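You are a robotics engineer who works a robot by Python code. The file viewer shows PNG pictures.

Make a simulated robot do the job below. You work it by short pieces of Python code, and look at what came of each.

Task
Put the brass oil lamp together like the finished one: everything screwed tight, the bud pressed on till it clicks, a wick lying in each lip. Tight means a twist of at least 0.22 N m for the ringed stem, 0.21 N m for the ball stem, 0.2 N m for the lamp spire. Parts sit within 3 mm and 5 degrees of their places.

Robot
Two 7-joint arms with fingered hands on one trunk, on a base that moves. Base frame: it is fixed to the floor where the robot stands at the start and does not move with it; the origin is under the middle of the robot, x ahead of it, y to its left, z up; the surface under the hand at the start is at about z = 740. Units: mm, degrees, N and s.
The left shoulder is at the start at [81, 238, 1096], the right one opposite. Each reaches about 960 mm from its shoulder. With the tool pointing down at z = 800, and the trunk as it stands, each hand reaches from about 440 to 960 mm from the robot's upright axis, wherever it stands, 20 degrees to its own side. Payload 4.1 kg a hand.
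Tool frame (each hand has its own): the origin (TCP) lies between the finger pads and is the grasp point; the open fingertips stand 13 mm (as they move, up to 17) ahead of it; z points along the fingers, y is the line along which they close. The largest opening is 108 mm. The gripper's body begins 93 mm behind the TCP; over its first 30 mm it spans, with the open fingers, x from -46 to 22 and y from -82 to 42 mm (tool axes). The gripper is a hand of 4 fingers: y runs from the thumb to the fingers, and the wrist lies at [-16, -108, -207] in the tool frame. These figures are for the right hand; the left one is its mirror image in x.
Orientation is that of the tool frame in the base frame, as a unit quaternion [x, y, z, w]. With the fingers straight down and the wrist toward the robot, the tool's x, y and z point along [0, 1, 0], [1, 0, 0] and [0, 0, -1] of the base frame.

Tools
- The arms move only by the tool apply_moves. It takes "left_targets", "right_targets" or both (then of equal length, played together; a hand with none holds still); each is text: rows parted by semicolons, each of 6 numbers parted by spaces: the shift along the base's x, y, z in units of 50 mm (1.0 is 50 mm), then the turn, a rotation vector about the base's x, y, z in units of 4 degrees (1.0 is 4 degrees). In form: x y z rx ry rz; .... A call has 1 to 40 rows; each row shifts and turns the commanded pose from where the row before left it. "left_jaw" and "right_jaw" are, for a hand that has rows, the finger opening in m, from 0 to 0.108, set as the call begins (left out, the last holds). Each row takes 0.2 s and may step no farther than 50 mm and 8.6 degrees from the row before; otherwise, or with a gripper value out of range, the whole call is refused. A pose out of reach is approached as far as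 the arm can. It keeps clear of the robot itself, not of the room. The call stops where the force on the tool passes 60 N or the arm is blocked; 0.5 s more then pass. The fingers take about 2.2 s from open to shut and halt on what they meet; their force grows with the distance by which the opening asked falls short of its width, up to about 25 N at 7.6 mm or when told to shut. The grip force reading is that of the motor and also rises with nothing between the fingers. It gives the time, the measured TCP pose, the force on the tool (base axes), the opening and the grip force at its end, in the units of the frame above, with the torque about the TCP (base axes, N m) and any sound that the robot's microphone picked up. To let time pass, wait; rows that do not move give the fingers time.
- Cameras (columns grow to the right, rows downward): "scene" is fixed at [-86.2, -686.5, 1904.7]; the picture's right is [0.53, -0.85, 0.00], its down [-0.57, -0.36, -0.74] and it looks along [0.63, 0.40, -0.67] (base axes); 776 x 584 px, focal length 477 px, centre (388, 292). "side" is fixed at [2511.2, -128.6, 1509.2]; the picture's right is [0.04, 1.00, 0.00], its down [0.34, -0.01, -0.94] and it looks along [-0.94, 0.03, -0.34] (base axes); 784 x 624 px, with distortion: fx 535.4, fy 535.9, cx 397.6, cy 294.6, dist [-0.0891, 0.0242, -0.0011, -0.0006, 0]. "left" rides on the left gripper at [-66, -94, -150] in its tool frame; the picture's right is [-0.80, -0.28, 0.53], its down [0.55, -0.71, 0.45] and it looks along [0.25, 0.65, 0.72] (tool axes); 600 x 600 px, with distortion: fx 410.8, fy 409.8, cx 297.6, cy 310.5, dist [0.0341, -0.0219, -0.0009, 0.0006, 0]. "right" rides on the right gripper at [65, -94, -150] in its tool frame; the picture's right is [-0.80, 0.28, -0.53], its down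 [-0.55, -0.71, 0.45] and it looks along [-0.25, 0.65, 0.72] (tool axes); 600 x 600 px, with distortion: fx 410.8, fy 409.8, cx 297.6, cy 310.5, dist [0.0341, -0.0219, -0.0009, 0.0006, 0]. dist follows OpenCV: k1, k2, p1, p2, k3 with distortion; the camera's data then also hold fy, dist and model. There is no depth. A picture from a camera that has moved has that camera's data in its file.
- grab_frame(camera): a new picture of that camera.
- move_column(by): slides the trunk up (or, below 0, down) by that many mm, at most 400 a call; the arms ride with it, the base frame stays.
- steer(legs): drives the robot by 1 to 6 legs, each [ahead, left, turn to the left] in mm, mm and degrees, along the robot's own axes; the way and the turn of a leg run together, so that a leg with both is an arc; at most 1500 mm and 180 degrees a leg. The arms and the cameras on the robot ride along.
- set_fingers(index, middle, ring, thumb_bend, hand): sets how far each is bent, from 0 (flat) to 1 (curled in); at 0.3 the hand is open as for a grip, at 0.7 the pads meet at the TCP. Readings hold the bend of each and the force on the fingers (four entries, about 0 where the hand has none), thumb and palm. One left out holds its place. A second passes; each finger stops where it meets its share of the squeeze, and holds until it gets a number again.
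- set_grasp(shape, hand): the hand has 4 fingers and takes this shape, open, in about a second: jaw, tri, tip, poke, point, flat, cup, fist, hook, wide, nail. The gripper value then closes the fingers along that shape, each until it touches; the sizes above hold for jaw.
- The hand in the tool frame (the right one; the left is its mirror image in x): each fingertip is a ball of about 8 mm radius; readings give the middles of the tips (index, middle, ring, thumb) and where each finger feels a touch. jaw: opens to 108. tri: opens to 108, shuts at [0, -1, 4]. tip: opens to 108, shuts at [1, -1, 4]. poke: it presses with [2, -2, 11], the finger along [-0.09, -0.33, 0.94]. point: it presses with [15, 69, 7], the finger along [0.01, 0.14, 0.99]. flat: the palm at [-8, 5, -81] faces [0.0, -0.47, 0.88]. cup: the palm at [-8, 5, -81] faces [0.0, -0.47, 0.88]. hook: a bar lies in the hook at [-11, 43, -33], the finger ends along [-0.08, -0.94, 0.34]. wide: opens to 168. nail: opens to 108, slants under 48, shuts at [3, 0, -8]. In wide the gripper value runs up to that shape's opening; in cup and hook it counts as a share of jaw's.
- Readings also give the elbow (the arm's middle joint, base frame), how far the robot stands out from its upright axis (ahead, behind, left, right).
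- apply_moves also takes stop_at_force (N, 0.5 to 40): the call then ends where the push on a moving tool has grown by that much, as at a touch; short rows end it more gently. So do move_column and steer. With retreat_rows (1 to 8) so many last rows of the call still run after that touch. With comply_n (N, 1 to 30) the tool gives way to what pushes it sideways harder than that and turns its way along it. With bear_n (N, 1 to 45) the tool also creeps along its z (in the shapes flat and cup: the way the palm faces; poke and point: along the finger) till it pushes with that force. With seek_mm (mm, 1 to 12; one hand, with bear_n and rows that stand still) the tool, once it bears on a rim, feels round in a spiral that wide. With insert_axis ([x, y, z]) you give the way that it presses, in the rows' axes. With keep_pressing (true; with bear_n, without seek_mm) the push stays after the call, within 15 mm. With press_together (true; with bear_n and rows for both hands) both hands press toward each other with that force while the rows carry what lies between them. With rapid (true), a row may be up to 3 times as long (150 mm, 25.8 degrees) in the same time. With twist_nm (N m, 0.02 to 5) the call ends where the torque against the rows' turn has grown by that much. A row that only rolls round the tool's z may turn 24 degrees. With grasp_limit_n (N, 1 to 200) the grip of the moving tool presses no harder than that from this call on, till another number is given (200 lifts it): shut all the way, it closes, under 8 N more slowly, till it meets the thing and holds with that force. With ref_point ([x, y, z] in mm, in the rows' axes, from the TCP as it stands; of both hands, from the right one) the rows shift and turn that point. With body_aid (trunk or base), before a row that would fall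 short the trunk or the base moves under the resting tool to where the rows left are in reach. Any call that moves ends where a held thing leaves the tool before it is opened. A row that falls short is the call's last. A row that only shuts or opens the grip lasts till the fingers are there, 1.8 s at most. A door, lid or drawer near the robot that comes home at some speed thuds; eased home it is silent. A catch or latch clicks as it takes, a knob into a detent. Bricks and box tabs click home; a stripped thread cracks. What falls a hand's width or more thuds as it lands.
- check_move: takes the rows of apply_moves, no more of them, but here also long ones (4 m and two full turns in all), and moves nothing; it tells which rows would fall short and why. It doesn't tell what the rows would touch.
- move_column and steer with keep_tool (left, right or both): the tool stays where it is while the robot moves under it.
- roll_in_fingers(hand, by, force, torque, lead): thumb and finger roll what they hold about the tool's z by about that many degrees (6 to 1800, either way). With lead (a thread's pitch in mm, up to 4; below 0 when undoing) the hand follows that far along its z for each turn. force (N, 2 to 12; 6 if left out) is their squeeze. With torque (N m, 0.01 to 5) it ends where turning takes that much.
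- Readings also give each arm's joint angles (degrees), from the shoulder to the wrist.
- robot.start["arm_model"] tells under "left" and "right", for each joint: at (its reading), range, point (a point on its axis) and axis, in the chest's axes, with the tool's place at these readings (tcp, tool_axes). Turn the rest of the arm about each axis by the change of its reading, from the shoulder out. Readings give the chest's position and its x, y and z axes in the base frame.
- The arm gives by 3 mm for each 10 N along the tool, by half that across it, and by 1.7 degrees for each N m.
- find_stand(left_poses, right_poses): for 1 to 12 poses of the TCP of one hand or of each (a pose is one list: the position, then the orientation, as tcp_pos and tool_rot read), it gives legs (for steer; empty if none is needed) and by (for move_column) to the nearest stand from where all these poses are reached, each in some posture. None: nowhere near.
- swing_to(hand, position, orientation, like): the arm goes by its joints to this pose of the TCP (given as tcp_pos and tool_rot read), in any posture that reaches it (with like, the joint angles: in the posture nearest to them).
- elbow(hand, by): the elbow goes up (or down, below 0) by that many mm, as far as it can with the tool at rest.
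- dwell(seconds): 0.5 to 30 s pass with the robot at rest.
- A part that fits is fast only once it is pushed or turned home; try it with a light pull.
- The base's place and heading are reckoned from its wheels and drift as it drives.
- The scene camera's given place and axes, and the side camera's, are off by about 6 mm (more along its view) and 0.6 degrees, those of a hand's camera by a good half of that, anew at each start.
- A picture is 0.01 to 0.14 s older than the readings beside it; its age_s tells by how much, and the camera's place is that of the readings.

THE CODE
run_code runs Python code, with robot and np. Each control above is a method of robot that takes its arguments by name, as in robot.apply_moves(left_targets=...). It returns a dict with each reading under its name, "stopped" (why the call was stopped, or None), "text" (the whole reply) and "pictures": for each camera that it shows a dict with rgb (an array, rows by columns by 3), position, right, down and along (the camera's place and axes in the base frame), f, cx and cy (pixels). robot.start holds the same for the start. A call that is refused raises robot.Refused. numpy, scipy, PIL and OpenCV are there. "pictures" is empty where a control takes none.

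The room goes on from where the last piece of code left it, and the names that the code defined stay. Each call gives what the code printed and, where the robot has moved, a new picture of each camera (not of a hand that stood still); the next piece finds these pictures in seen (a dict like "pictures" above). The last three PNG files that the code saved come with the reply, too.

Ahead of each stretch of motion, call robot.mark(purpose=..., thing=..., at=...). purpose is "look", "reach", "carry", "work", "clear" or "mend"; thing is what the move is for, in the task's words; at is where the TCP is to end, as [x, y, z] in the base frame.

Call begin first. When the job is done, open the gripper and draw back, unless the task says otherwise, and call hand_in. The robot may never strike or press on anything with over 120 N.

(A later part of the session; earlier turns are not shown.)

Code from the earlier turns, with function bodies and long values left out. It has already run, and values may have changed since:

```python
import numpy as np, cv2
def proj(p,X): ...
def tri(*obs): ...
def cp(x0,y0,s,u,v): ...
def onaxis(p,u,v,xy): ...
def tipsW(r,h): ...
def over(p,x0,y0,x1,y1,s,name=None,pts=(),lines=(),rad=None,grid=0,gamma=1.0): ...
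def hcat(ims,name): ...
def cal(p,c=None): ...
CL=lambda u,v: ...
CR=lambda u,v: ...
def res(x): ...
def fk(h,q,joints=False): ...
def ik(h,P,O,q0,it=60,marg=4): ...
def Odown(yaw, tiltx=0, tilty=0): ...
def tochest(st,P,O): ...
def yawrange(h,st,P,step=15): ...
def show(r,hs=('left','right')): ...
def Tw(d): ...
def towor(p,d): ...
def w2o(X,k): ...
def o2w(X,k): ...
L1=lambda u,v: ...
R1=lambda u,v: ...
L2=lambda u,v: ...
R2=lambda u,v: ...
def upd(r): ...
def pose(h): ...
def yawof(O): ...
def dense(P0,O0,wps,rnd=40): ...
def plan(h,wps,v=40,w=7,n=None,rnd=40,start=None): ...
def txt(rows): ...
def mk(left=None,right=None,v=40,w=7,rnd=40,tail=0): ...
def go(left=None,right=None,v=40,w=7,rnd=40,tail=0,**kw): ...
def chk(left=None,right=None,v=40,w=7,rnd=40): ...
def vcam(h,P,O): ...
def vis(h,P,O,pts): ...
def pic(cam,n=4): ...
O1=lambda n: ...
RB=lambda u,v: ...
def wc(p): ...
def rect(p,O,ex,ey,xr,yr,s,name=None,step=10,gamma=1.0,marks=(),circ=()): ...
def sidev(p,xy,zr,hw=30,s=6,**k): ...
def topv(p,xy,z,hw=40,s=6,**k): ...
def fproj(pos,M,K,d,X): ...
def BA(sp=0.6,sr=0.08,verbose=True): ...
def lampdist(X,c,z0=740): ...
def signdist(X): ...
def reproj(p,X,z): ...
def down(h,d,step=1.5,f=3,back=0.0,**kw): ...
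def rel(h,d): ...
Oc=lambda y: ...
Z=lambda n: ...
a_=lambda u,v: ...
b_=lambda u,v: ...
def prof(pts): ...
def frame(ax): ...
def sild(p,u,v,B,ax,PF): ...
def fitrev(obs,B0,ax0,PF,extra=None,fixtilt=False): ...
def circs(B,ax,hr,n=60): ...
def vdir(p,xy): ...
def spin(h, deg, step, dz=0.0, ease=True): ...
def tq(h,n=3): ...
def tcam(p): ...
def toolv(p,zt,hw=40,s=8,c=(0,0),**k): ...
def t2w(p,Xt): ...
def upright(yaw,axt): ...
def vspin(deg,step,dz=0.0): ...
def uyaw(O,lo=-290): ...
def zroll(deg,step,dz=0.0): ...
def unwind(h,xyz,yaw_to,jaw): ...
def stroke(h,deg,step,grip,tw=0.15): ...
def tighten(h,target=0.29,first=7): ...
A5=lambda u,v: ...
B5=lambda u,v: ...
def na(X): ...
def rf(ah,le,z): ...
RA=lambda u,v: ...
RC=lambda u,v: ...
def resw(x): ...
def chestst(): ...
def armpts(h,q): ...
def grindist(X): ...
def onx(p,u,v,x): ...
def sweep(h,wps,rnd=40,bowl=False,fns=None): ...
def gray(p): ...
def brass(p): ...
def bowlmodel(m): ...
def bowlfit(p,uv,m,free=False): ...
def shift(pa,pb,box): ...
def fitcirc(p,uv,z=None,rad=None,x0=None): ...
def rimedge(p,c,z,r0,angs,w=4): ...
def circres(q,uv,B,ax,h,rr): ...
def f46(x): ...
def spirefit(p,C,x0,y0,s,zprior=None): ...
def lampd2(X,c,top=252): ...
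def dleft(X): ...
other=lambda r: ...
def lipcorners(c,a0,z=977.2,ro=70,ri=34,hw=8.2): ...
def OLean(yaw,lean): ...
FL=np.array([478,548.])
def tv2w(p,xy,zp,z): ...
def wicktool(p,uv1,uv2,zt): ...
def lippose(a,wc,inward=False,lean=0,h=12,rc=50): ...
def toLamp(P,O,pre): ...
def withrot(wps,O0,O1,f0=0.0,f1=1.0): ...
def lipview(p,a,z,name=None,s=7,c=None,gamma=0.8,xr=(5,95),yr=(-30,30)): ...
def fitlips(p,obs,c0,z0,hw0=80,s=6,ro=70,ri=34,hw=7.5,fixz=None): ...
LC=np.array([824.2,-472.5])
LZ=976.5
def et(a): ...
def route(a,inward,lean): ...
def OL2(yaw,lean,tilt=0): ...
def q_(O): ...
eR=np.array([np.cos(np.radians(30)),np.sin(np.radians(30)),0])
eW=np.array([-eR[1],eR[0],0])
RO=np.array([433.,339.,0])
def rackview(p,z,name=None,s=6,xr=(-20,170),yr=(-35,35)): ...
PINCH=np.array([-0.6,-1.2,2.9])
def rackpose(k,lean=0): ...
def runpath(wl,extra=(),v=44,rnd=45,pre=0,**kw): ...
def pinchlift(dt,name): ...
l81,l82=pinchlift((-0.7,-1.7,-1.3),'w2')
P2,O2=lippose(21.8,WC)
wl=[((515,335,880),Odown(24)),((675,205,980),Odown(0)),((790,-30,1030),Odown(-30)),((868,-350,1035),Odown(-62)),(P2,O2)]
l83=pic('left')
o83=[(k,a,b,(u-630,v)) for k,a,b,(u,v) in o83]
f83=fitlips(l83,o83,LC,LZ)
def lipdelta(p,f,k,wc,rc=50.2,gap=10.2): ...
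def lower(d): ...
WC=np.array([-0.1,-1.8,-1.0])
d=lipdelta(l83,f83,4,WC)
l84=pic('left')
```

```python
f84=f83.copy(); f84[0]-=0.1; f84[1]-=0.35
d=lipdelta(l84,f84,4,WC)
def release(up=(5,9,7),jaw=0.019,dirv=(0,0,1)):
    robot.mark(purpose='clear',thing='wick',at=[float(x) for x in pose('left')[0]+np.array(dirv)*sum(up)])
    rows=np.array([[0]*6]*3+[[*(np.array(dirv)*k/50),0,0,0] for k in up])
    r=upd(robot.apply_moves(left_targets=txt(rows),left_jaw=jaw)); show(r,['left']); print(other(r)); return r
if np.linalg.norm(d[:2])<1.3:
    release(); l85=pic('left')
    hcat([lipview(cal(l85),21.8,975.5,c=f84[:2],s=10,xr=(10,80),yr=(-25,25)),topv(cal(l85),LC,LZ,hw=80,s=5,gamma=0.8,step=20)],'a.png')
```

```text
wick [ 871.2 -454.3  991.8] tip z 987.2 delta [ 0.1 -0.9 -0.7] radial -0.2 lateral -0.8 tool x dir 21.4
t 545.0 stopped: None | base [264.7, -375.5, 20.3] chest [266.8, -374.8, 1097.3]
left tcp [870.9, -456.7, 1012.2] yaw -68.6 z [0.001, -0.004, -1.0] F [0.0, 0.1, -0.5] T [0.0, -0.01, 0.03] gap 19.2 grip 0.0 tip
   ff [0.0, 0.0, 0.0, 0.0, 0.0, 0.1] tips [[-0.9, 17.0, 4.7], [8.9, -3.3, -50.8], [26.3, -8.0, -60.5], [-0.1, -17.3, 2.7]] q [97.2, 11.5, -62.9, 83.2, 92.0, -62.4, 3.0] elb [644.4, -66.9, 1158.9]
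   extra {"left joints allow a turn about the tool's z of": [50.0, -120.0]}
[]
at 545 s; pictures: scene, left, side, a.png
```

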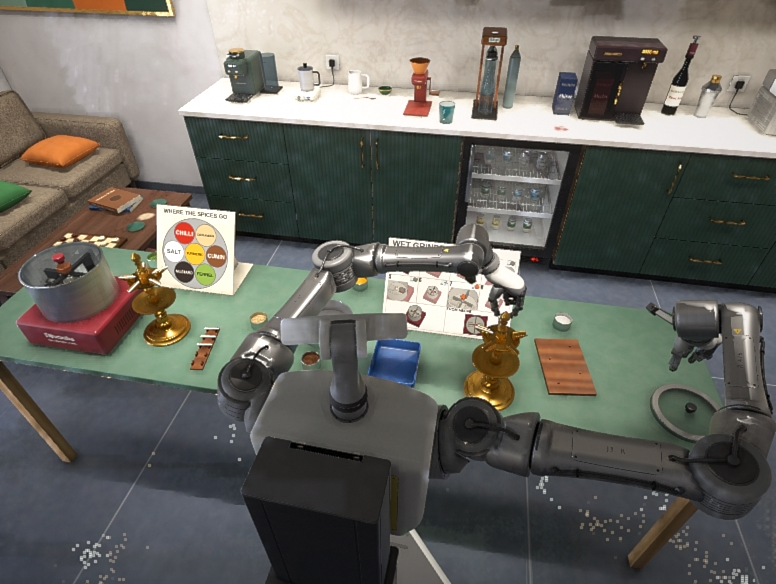

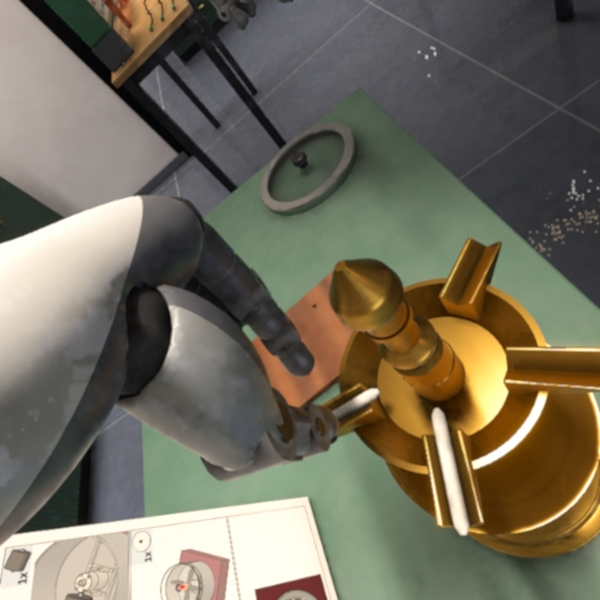

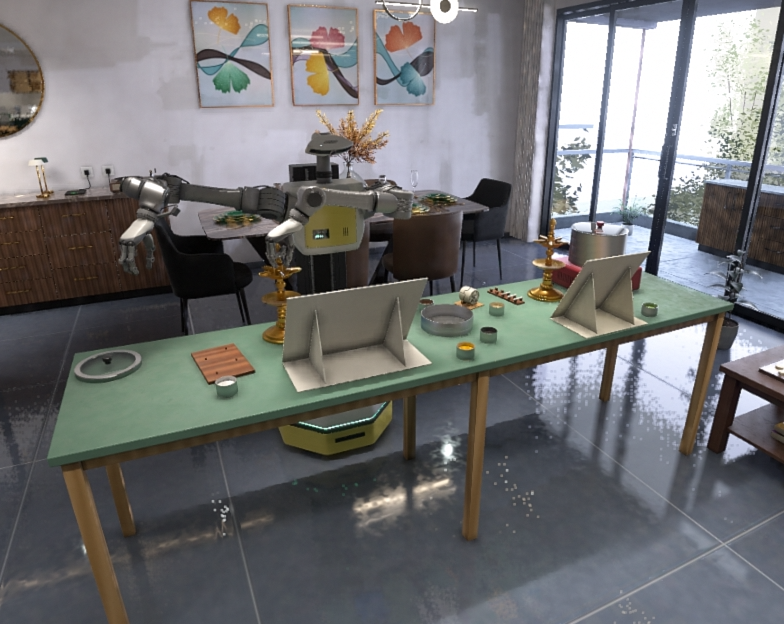

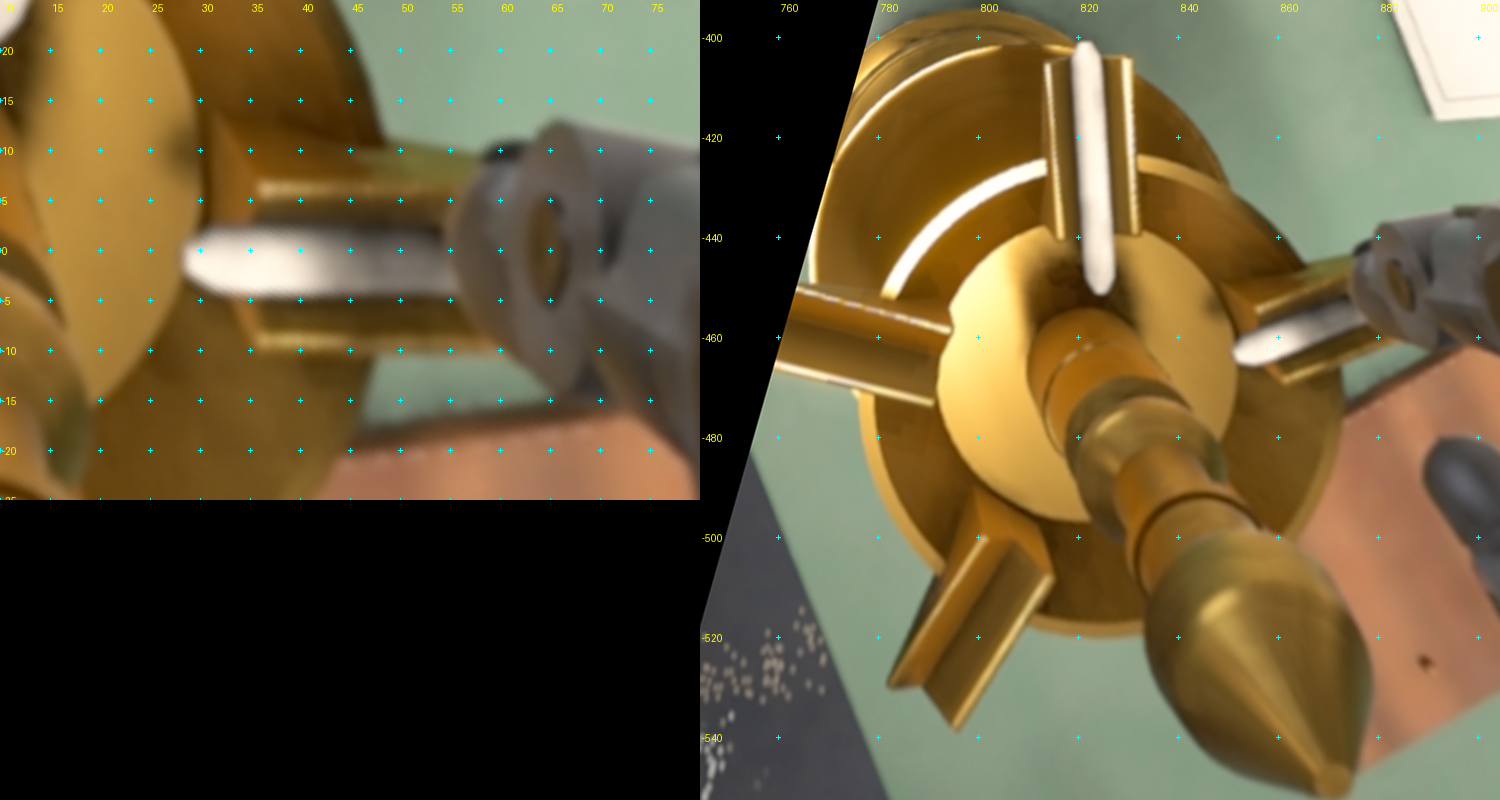

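```python
HB=[((-1,9,4),9),((-1,-11,3),9),((-2,24,-12),11),((-5,38,-34),12),((10,22,-42),11),((29,22,-44),11),((9,-3,-60),9),((27,-5,-66),9),((-8,42,-58),13),((34,36,-62),13),((-10,35,-80),15),((34,35,-80),15),((-7,0,-100),15),((31,0,-100),15),((-5,-35,-125),17),((29,-35,-125),17),((12,-70,-165),35),((16,-108,-207),58),((-66,-94,-150),25),((0,-25,-16),12),((0,-42,-42),15),((0,-45,-85),22)]
def lampd3(X,c=None):
    c=LC if c is None else c
    r_=np.hypot(X[0]-c[0],X[1]-c[1]); z=X[2]
    segs=[(76,740,750),(28,750,792),(19,792,868),(66,868,886),(17,886,952),(75,952,980),(13,980,1010),(10,1010,1034),(13,1034,1053),(8,1053,1061),(3,1061,1068)]
    return min(np.hypot(max(r_-a,0),max(b-z,z-c_,0)) for a,b,c_ in segs)
def sweep2(wps,rnd=45,fn=lampd3,n=60,start=None):
    P0,O0=pose('left') if start is None else start; X,Q=dense(P0,O0,wps,rnd); out=[]
    for i in np.linspace(0,len(X)-1,n).astype(int):
        O=Q[i].as_matrix(); ds=[fn(X[i]+O@np.array(c))-rr for c,rr in HB]; j=int(np.argmin(ds)); ju=2+int(np.argmin(ds[2:]))
        if ds[j]<45: out.append('%s tips %.0f hand %.0f %s'%(np.round(X[i]).astype(int).tolist(),min(ds[:2]),ds[ju],HB[ju][0]))
    print('\n'.join(out))
Pg,Og=rackpose(2,15); Pg=Pg+[0,0,1.3]; P,O=pose('left'); print(Pg)
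wl=[((885,-400,1035),Odown(-64)),((800,-30,1025),OLean(-25,6)),((690,215,945),OLean(12,12)),(Pg+[10,-6,80],Og),(Pg+[0,0,16],Og)]
sweep2(wl); sweep2(wl,fn=lambda X:lampdist(X,FL))
robot.mark(purpose='reach',thing='wick',at=[float(x) for x in Pg])
r=runpath(wl,extra=[[0,0,-7],[0,0,-5.5],[0,0,-3.5]],left_jaw=0.019)
l86=pic('left')
rackview(l86,759.4,xr=(30,130),s=10,name='a.png'); X=t2w(l86,PINCH); print(X,(X-RO)@eR,(X-RO)@eW)
```

```text
[495.4 376.5 763.7]
[871, -457, 1012] tips 19 hand 30 (0, -25, -16)
[875, -441, 1019] tips 26 hand 35 (-2, 24, -12)
[879, -424, 1025] tips 32 hand 42 (-5, 38, -34)
[880, -408, 1029] tips 36 hand 49 (-5, 38, -34)
[880, -391, 1032] tips 42 hand 54 (-2, 24, -12)

t 551.9 stopped: None | base [264.7, -375.5, 20.3] chest [264.9, -372.5, 1092.2]
left tcp [496.3, 376.8, 762.6] yaw 30.1 z [-0.136, 0.225, -0.965] F [0.2, 0.0, 0.4] T [-0.02, -0.04, 0.01] gap 19.2 grip 0.0 tip
   ff [0.2, 0.0, 0.0, 0.0, 0.0, 0.0] tips [[-0.9, 17.0, 4.7], [8.9, -3.3, -50.8], [26.3, -8.0, -60.5], [-0.1, -17.3, 2.7]] q [34.4, 104.8, -80.0, 115.5, 19.5, -33.3, 81.3] elb [155.8, 240.1, 1175.7]
   extra {"left joints allow a turn about the tool's z of": [20.0, -120.0]}
[493.9 376.6 759.7] 71.55479542538146 2.1161306133769795
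at 552 s; pictures: scene, left, side, a.png
```

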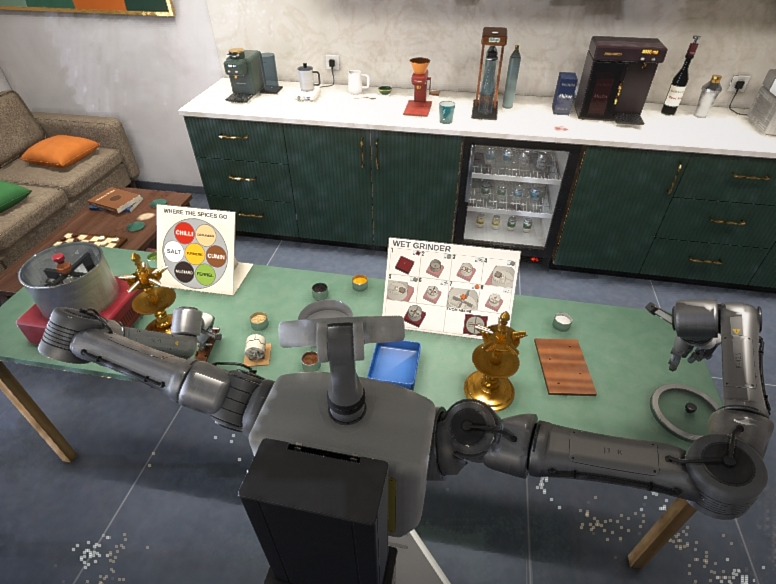

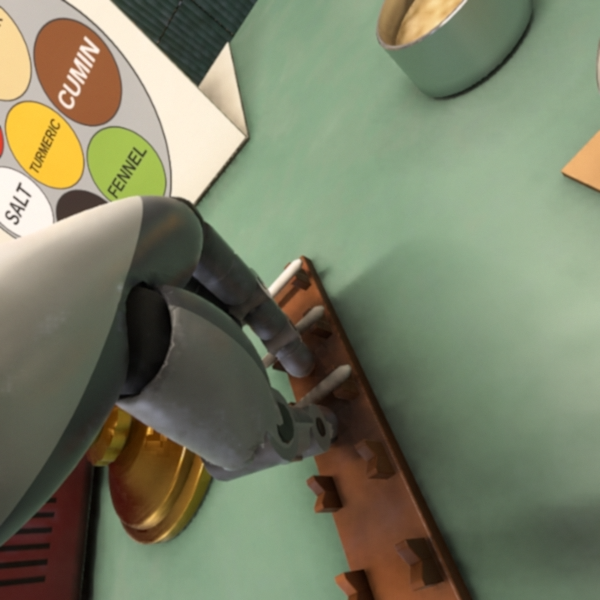

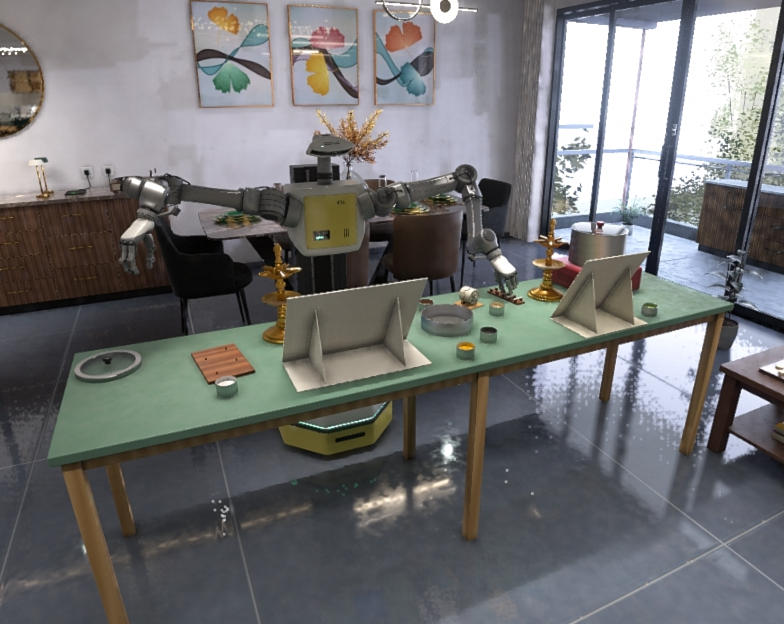

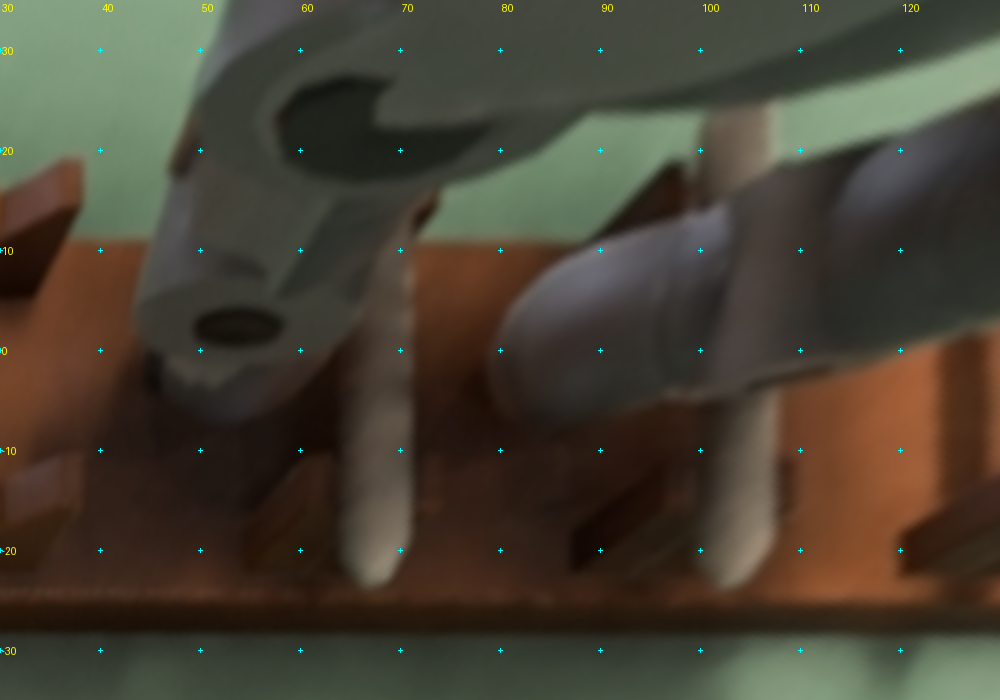

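```python
P,O=pose('left'); dw=-3.3*eR+np.array([0,0,1.3])
l87,l88=pinchlift(O.T@dw,'w3')
def wickview(p,lean,z0=1.0,s=9):
    a=np.radians(lean); ex=np.array([np.cos(a),0,-np.sin(a)*(-1)])
    return rect(tcam(p),(-1,0,z0),ex,(0,1,0),(-35,35),(-25,25),s,step=5)
print((OLean(30,15).T@eW))
hcat([wickview(l87,15),wickview(l88,15),rackview(l88,759.4,xr=(60,150),s=6)],'a.png')
```

```text
t 554.1 stopped: None | base [264.7, -375.5, 20.3] chest [264.8, -372.5, 1092.2]
left tcp [493.1, 375.1, 763.5] yaw 30.1 z [-0.136, 0.225, -0.965] F [-0.2, 0.0, 0.8] T [0.02, 0.0, -0.01] gap 3.7 grip 5.8 tip
   ff [4.9, 0.1, 0.1, 0.0, 5.1, 0.0] tips [[-0.5, 7.0, 4.9], [9.1, -4.0, -56.5], [27.0, -7.9, -64.0], [-0.7, -9.7, 3.3]] q [34.1, 105.4, -80.1, 116.0, 19.0, -33.2, 81.8] elb [152.0, 239.2, 1176.5]
   extra {'left_mean force': [-0.2, 0.05, 0.37], 'left_touch': [[-0.5, 1.6, 3.7], None, None, [-1.2, -3.9, 2.9]], 'right_mean force': [0.0, 0.08, 0.05], "left joints allow a turn about the tool's z of": [20.0, -120.0]}
t 555.5 stopped: None | base [264.7, -375.5, 20.3] chest [264.9, -372.5, 1092.2]
left tcp [493.8, 374.4, 787.2] yaw 30.1 z [-0.136, 0.225, -0.965] F [-0.2, -0.4, 0.1] T [-0.03, -0.01, 0.02] gap 3.6 grip 6.2 tip
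   ff [4.6, 0.0, 0.2, 0.0, 4.7, 0.0] tips [[-0.5, 7.0, 4.9], [8.9, -3.2, -63.0], [26.7, -5.0, -71.1], [-1.0, -11.1, 2.7]] q [35.4, 107.8, -79.1, 118.1, 23.1, -33.5, 78.5] elb [148.0, 232.4, 1192.8]
   extra {'left_touch': [[-1.6, 1.8, 3.6], None, None, [-1.0, -3.6, 3.5]], "left joints allow a turn about the tool's z of": [20.0, -120.0]}
[1.  0.  0.3]
at 555 s; pictures: scene, left, side, a.png
```

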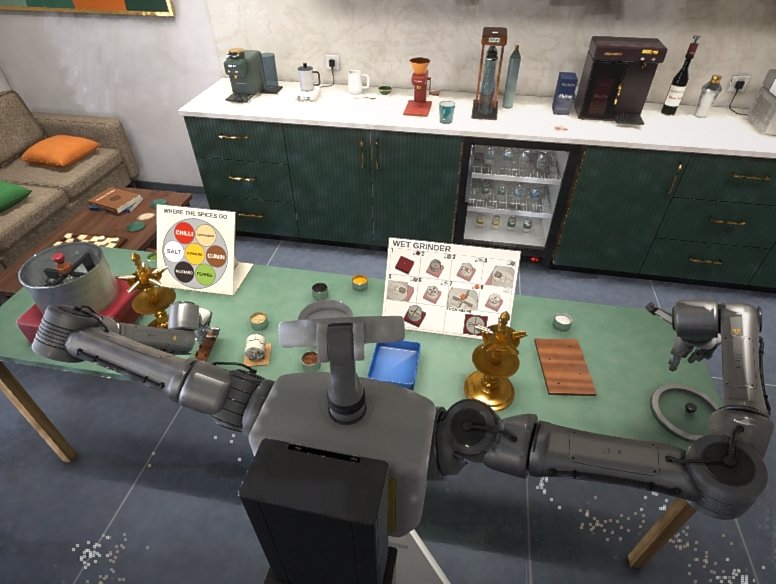

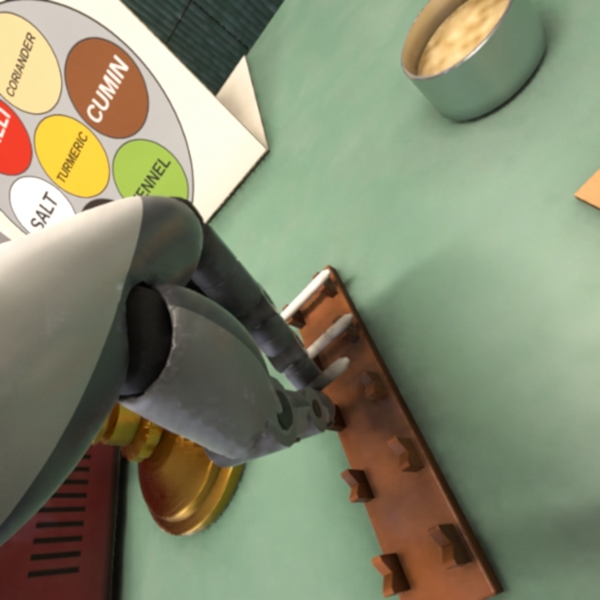

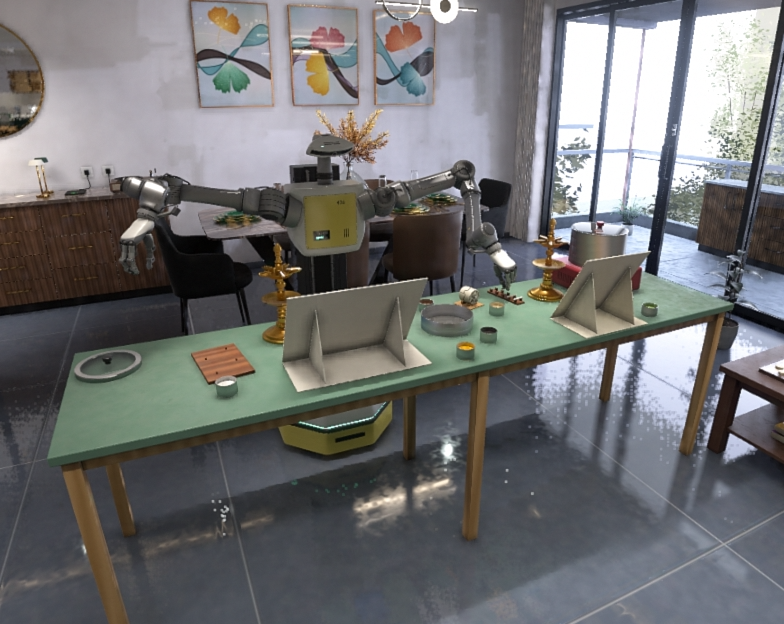

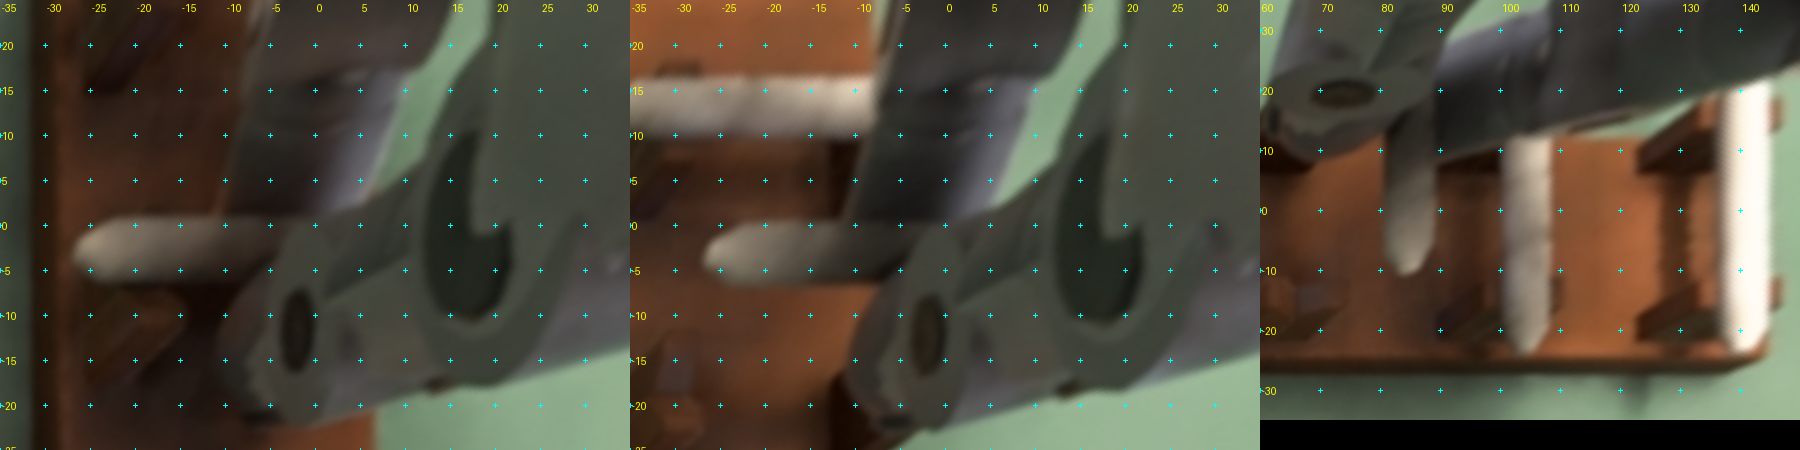

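```python
LC=np.array([824.8,-473.2]); LZ=976.4
WC=np.array([-1.4,-1.4,3.5]); P3,O3=lippose(237.8,WC,True,15,h=13,rc=50.5); print(P3)
wl=[((540,345,885),OLean(26,15)),((685,205,985),OLean(8,15)),((765,-30,1040),OLean(-12,15)),((752,-400,1060),OLean(-30,15)),((768,-530,1048),O3),(P3,O3)]
sweep2(wl,rnd=35); sweep2(wl,fn=lambda X:lampdist(X,FL)); sweep2([(P3-[0,0,13],O3)],start=(P3,O3),n=2)
rows=plan('left',wl,v=44,rnd=35); print(len(rows),robot.check_move(left_targets=txt(rows))['text'])
vis('left',P3,O3,{'wick_out':P3+O3@np.array([-25,0,-3]),'lip_out':np.array([*LC,LZ])+70*et(237.8)[0],'W':np.array([*LC,LZ])+70*et(165.8)[0],'SE':np.array([*LC,LZ])+70*et(309.8)[0]})
```

```text
[ 799.3 -516.3 1001.8]
[754, -413, 1058] tips 62 hand 42 (-5, 38, -34)
[756, -432, 1057] tips 49 hand 33 (-5, 38, -34)
[758, -451, 1055] tips 39 hand 27 (-2, 24, -12)
[761, -471, 1053] tips 34 hand 26 (-2, 24, -12)
[763, -490, 1052] tips 36 hand 32 (-2, 24, -12)
[766, -507, 1049] tips 42 hand 41 (29, 22, -44)
[771, -519, 1042] tips 46 hand 42 (29, 22, -44)
[779, -523, 1032] tips 39 hand 37 (29, 22, -44)
[789, -521, 1018] tips 25 hand 25 (29, 22, -44)
[799, -516, 1002] tips 9 hand 17 (29, 22, -44)

[799, -516, 1002] tips 9 hand 17 (29, 22, -44)
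[799, -516, 989] tips -4 hand 9 (-2, 24, -12)
28 every row is in reach
left fingertips at the last pose, as now bent (base frame): [[804.0, -519.0, 996.0], [791.0, -520.0, 1063.0], [798.0, -506.0, 1076.0], [789.0, -510.0, 997.0]]
left [ 799.3 -516.3 1001.8] -32 wick_out(344,356) m78 d180 | lip_out(369,375) m92 d198 | W(350,574) m0 d203 | SE(272,333) m10 d258
at 555 s; pictures: scene, side
```

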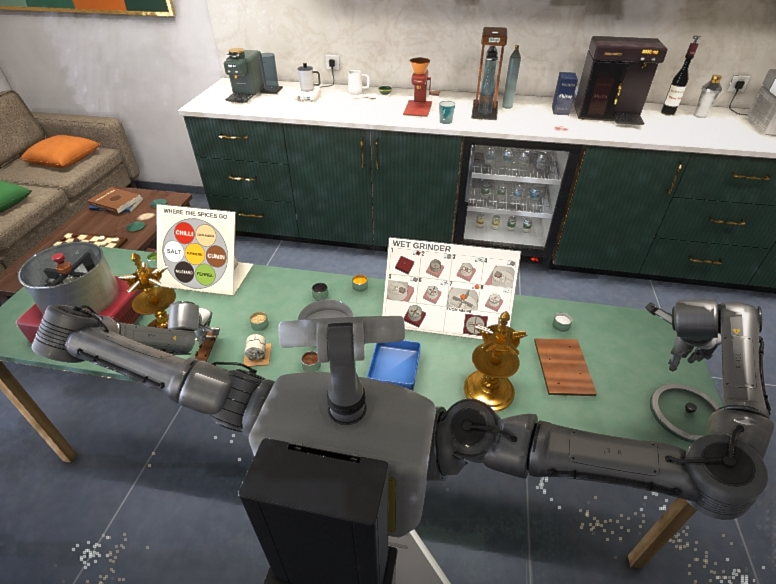

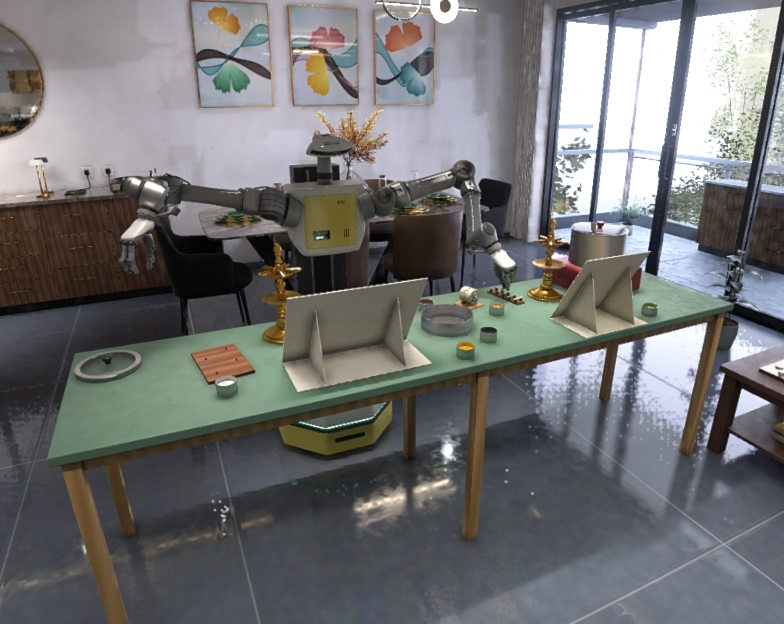

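```python
robot.mark(purpose='carry',thing='wick',at=[float(x) for x in P3])
r=runpath(wl,rnd=35)
l89=pic('left')
hcat([wickview(l89,15,z0=3.0),topv(cal(l89),LC,LZ,hw=80,s=6,gamma=0.8,step=20)],'a.png')
```

```text
t 562.3 stopped: None | base [264.7, -375.6, 20.3] chest [265.6, -376.1, 1095.2]
left tcp [797.5, -514.6, 998.6] yaw -31.9 z [0.139, 0.216, -0.967] F [0.0, 0.9, 0.0] T [0.05, -0.01, 0.0] gap 3.8 grip 5.7 tip
   ff [4.7, 0.1, 0.0, 0.1, 4.7, 0.0] tips [[-2.4, 6.8, 3.4], [8.9, -3.2, -63.0], [26.7, -5.0, -71.1], [-1.3, -10.2, 3.3]] q [106.6, 3.0, -73.4, 100.1, 60.0, -81.6, 65.9] elb [645.5, -144.7, 1194.6]
   extra {'left_touch': [[-1.1, 2.4, 2.9], None, None, [-1.5, -3.9, 2.5]], "left joints allow a turn about the tool's z of": [100.0, -50.0]}
at 562 s; pictures: scene, left, side, a.png
```

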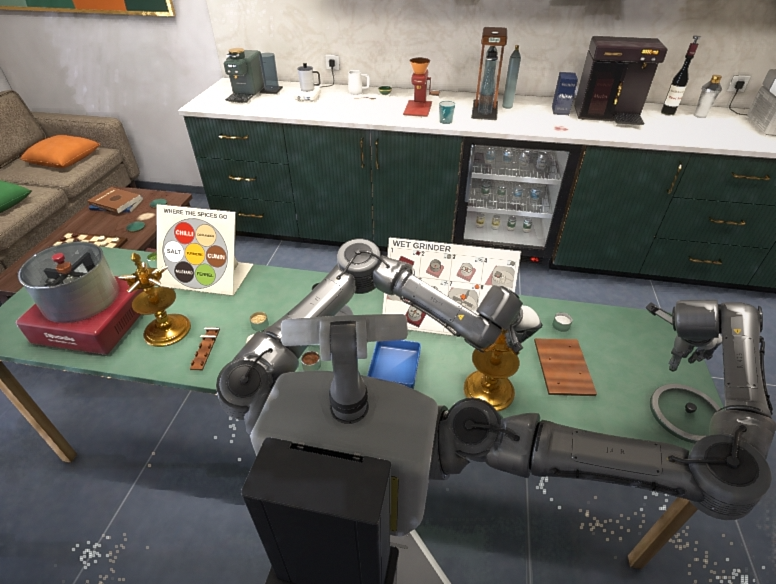

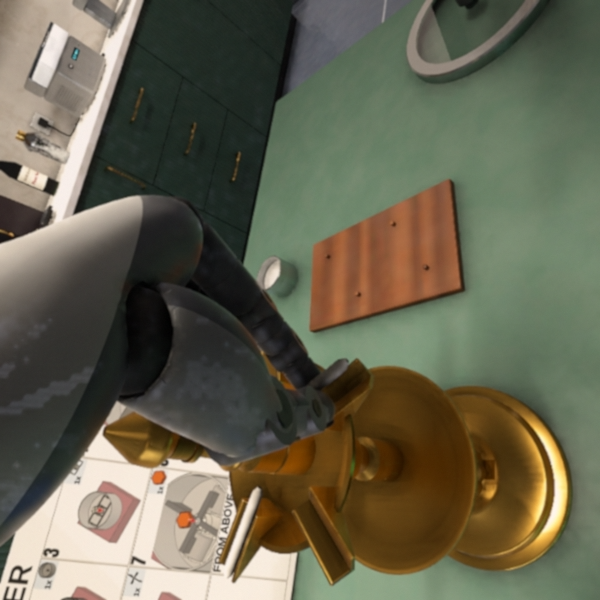

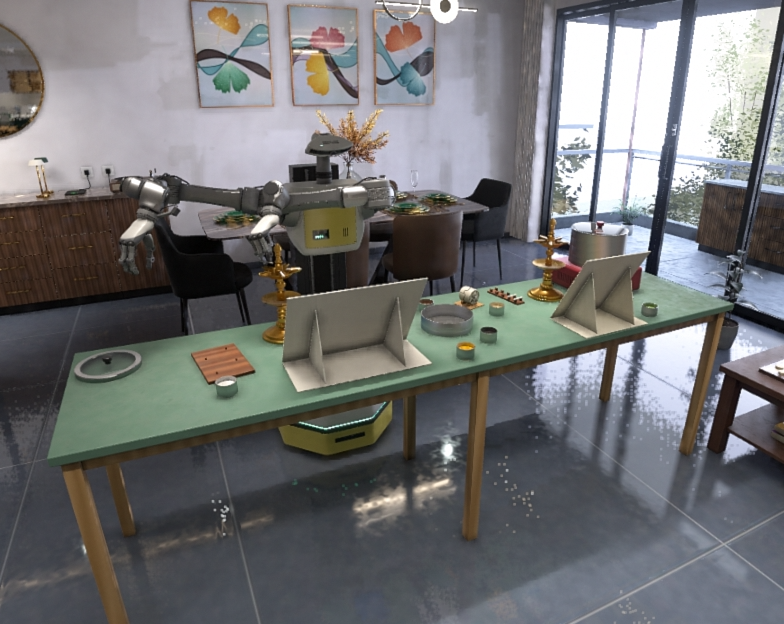

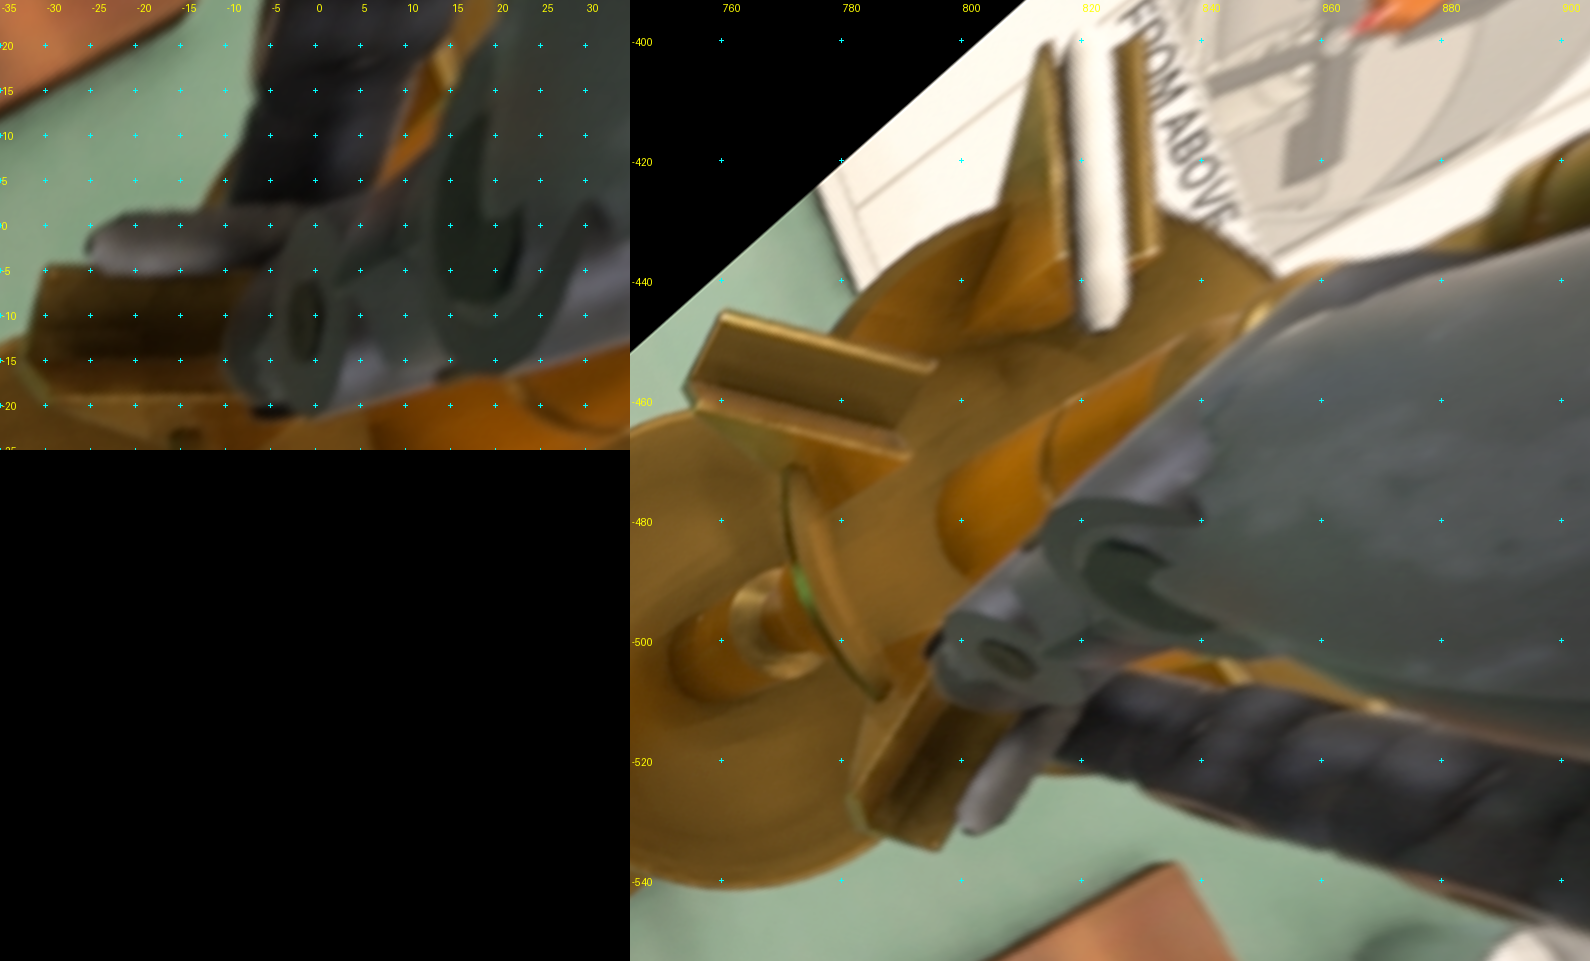

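```python
obs=[(1,'o',-1,(723-630,314)),(1,'o',1,(698-630,405)),(1,'i',-1,(937-630,365)),(1,'i',1,(910-630,457)),
(0,'i',1,(1062-630,258)),(0,'i',-1,(1158-630,250)),(0,'o',1,(1047-630,42)),(0,'o',-1,(1143-630,36)),
(2,'o',-1,(862-630,828)),(2,'o',1,(940-630,850))]
f=fitlips(l89,obs,LC,LZ)
WC=np.array([-1.6,-1.6,2.7])
d=lipdelta(l89,f,2,WC,rc=50.5,gap=11.2)
im=topv(cal(l89),LC,LZ,hw=80,s=6)
print(type(im))
from PIL import Image
(im if isinstance(im,Image.Image) else Image.fromarray(im)).save('a.png')
Image.fromarray(l89['rgb']).resize((1200,1200),Image.LANCZOS).save('b.png')
```

```text
[ 822.6 -473.7  981.6   94.1   34.8    7.2] rms 1.73
wick [ 795.8 -513.9  997.3] tip z 996.5 delta [ 0.1 -2.7 -3.8] radial 2.3 lateral 1.5 tool x dir 58.2
<class 'PIL.Image.Image'>
at 562 s; pictures: a.png, b.png
```

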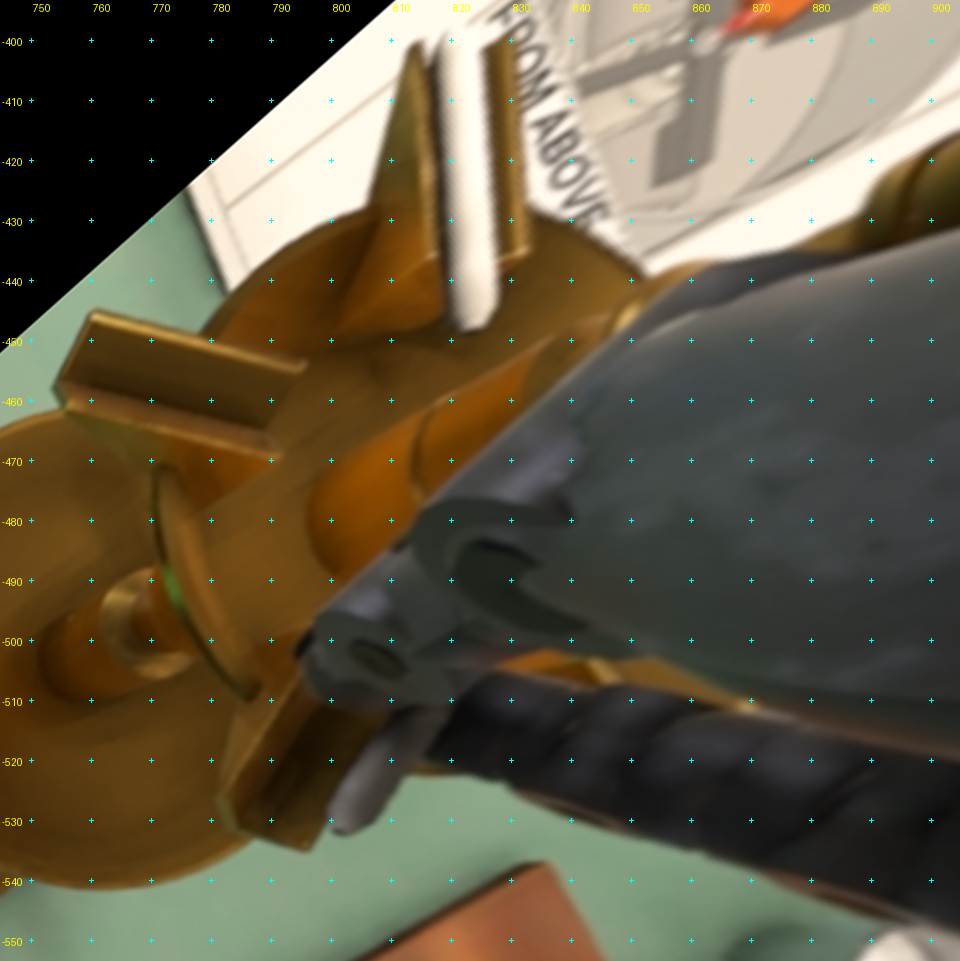

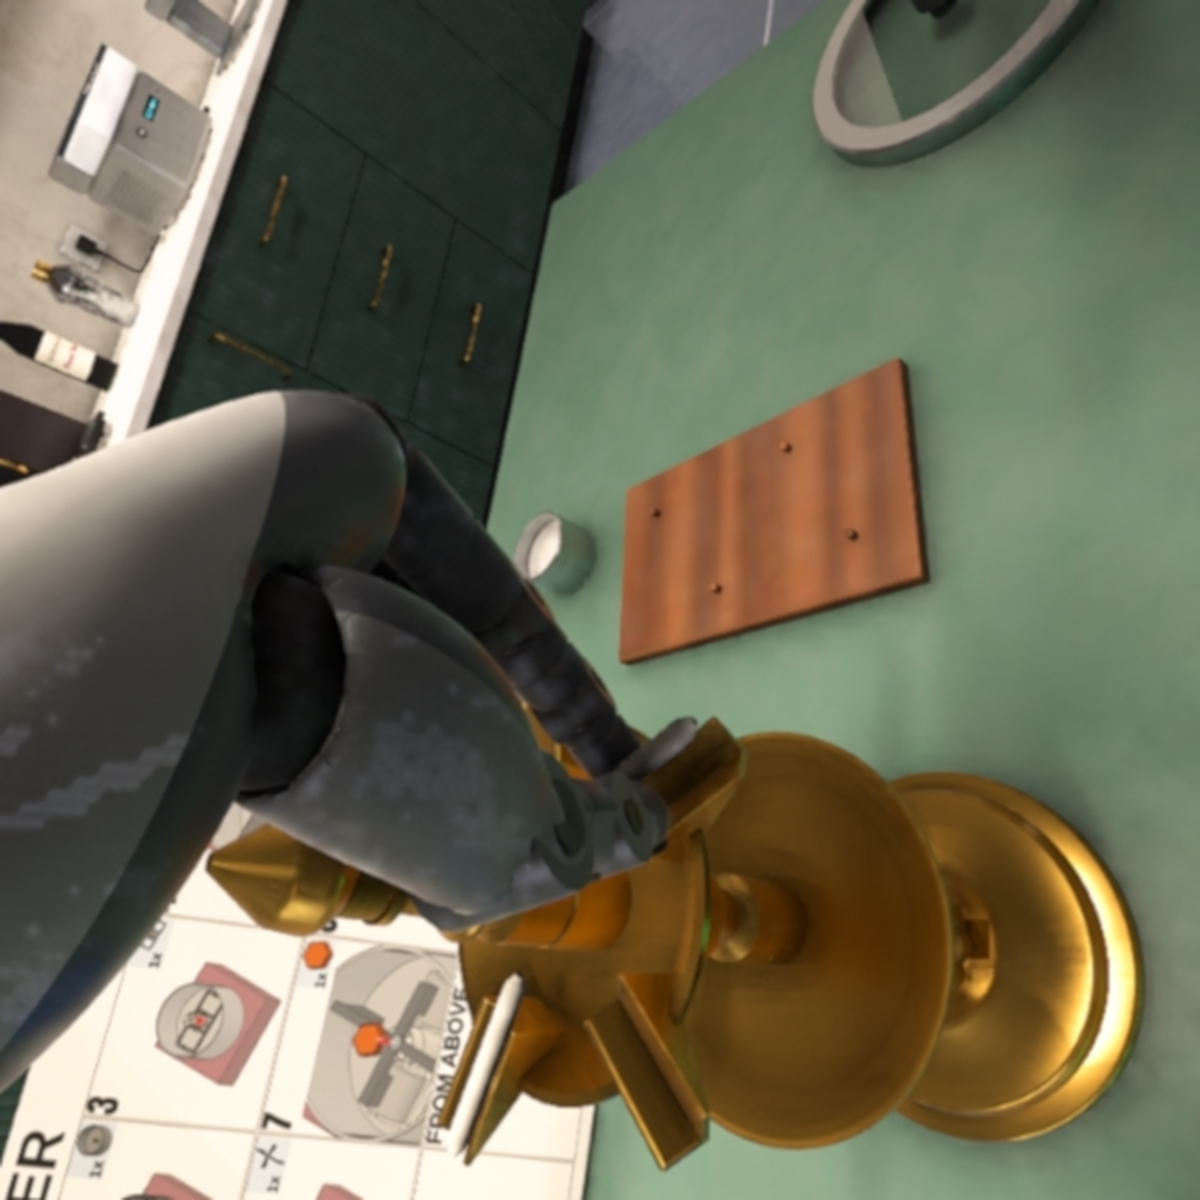

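```python
obs=[(1,'o',-1,(93,314)),(1,'o',1,(68,405)),(1,'i',-1,(307,365)),(1,'i',1,(280,457)),
(0,'i',1,(432,258)),(0,'i',-1,(528,250)),(0,'o',1,(417,42)),(0,'o',-1,(513,36)),
(2,'o',-1,(222,797)),(2,'o',1,(308,850))]
f=fitlips(l89,obs,LC,LZ)
d=lipdelta(l89,f,2,WC,rc=50.5,gap=11.2)
f2=fitlips(l89,obs,LC,LZ,fixz=LZ); f2[2]=LZ
d2=lipdelta(l89,f2,2,WC,rc=50.5,gap=11.2)
print(cal(l89)['position'])
lipview(cal(l89),237.8,LZ,s=12,xr=(30,90),yr=(-25,25)).save('a.png')
```

```text
[ 824.9 -471.5  978.4   93.7   34.3    7.9] rms 0.46
wick [ 795.8 -513.9  997.3] tip z 996.5 delta [ 2.1 -0.3 -6.9] radial -0.9 lateral 1.9 tool x dir 58.2
[ 826.4 -470.3 -390.2   93.8   34.2    8. ] rms 0.92
wick [ 795.8 -513.9  997.3] tip z 996.5 delta [ 3.7  0.8 -8.9] radial -2.7 lateral 2.7 tool x dir 58.2
[ 662.5 -550.1 1128.9]
at 562 s; pictures: a.png
```

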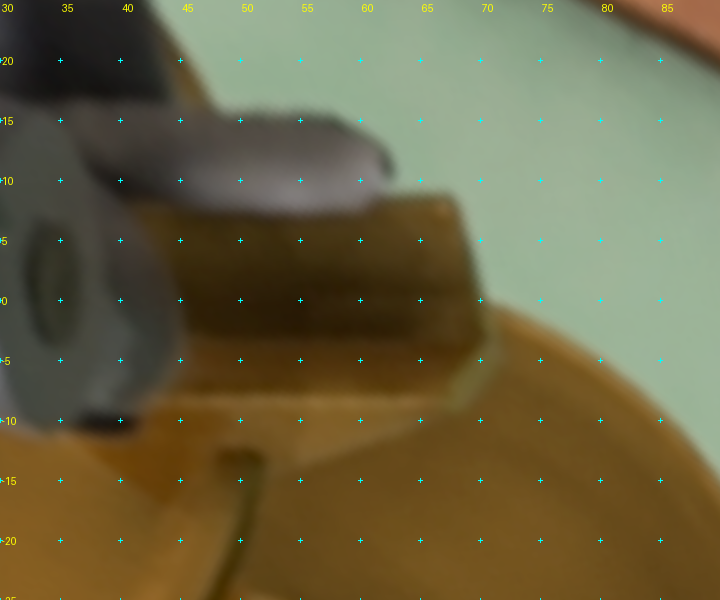

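```python
r=lower(np.array([2.3,-0.2,-7.6]))
l90=pic('left')
topv(cal(l90),LC,LZ,hw=80,s=6).save('a.png')
lipview(cal(l90),237.8,LZ+1,s=12,xr=(30,90),yr=(-25,25)).save('b.png')
```

```text
t 563.6 stopped: None | base [264.7, -375.5, 20.3] chest [265.6, -376.1, 1095.2]
left tcp [800.2, -514.8, 993.3] yaw -31.9 z [0.138, 0.217, -0.966] F [0.6, -0.2, -0.5] T [0.0, -0.01, -0.03] gap 3.9 grip 6.0 tip
   ff [4.6, 0.1, 0.0, 0.1, 4.6, 0.0] tips [[-1.5, 7.5, 3.6], [8.9, -3.2, -63.0], [26.7, -5.0, -71.1], [-1.3, -10.2, 3.3]] q [106.0, 2.8, -74.0, 99.7, 59.3, -81.1, 65.9] elb [647.1, -147.3, 1190.0]
   extra {'left_touch': [[-1.9, 1.8, 2.8], None, None, [-1.2, -4.1, 3.0]], "left joints allow a turn about the tool's z of": [100.0, -50.0]}
at 564 s; pictures: scene, left, side, a.png, b.png
```

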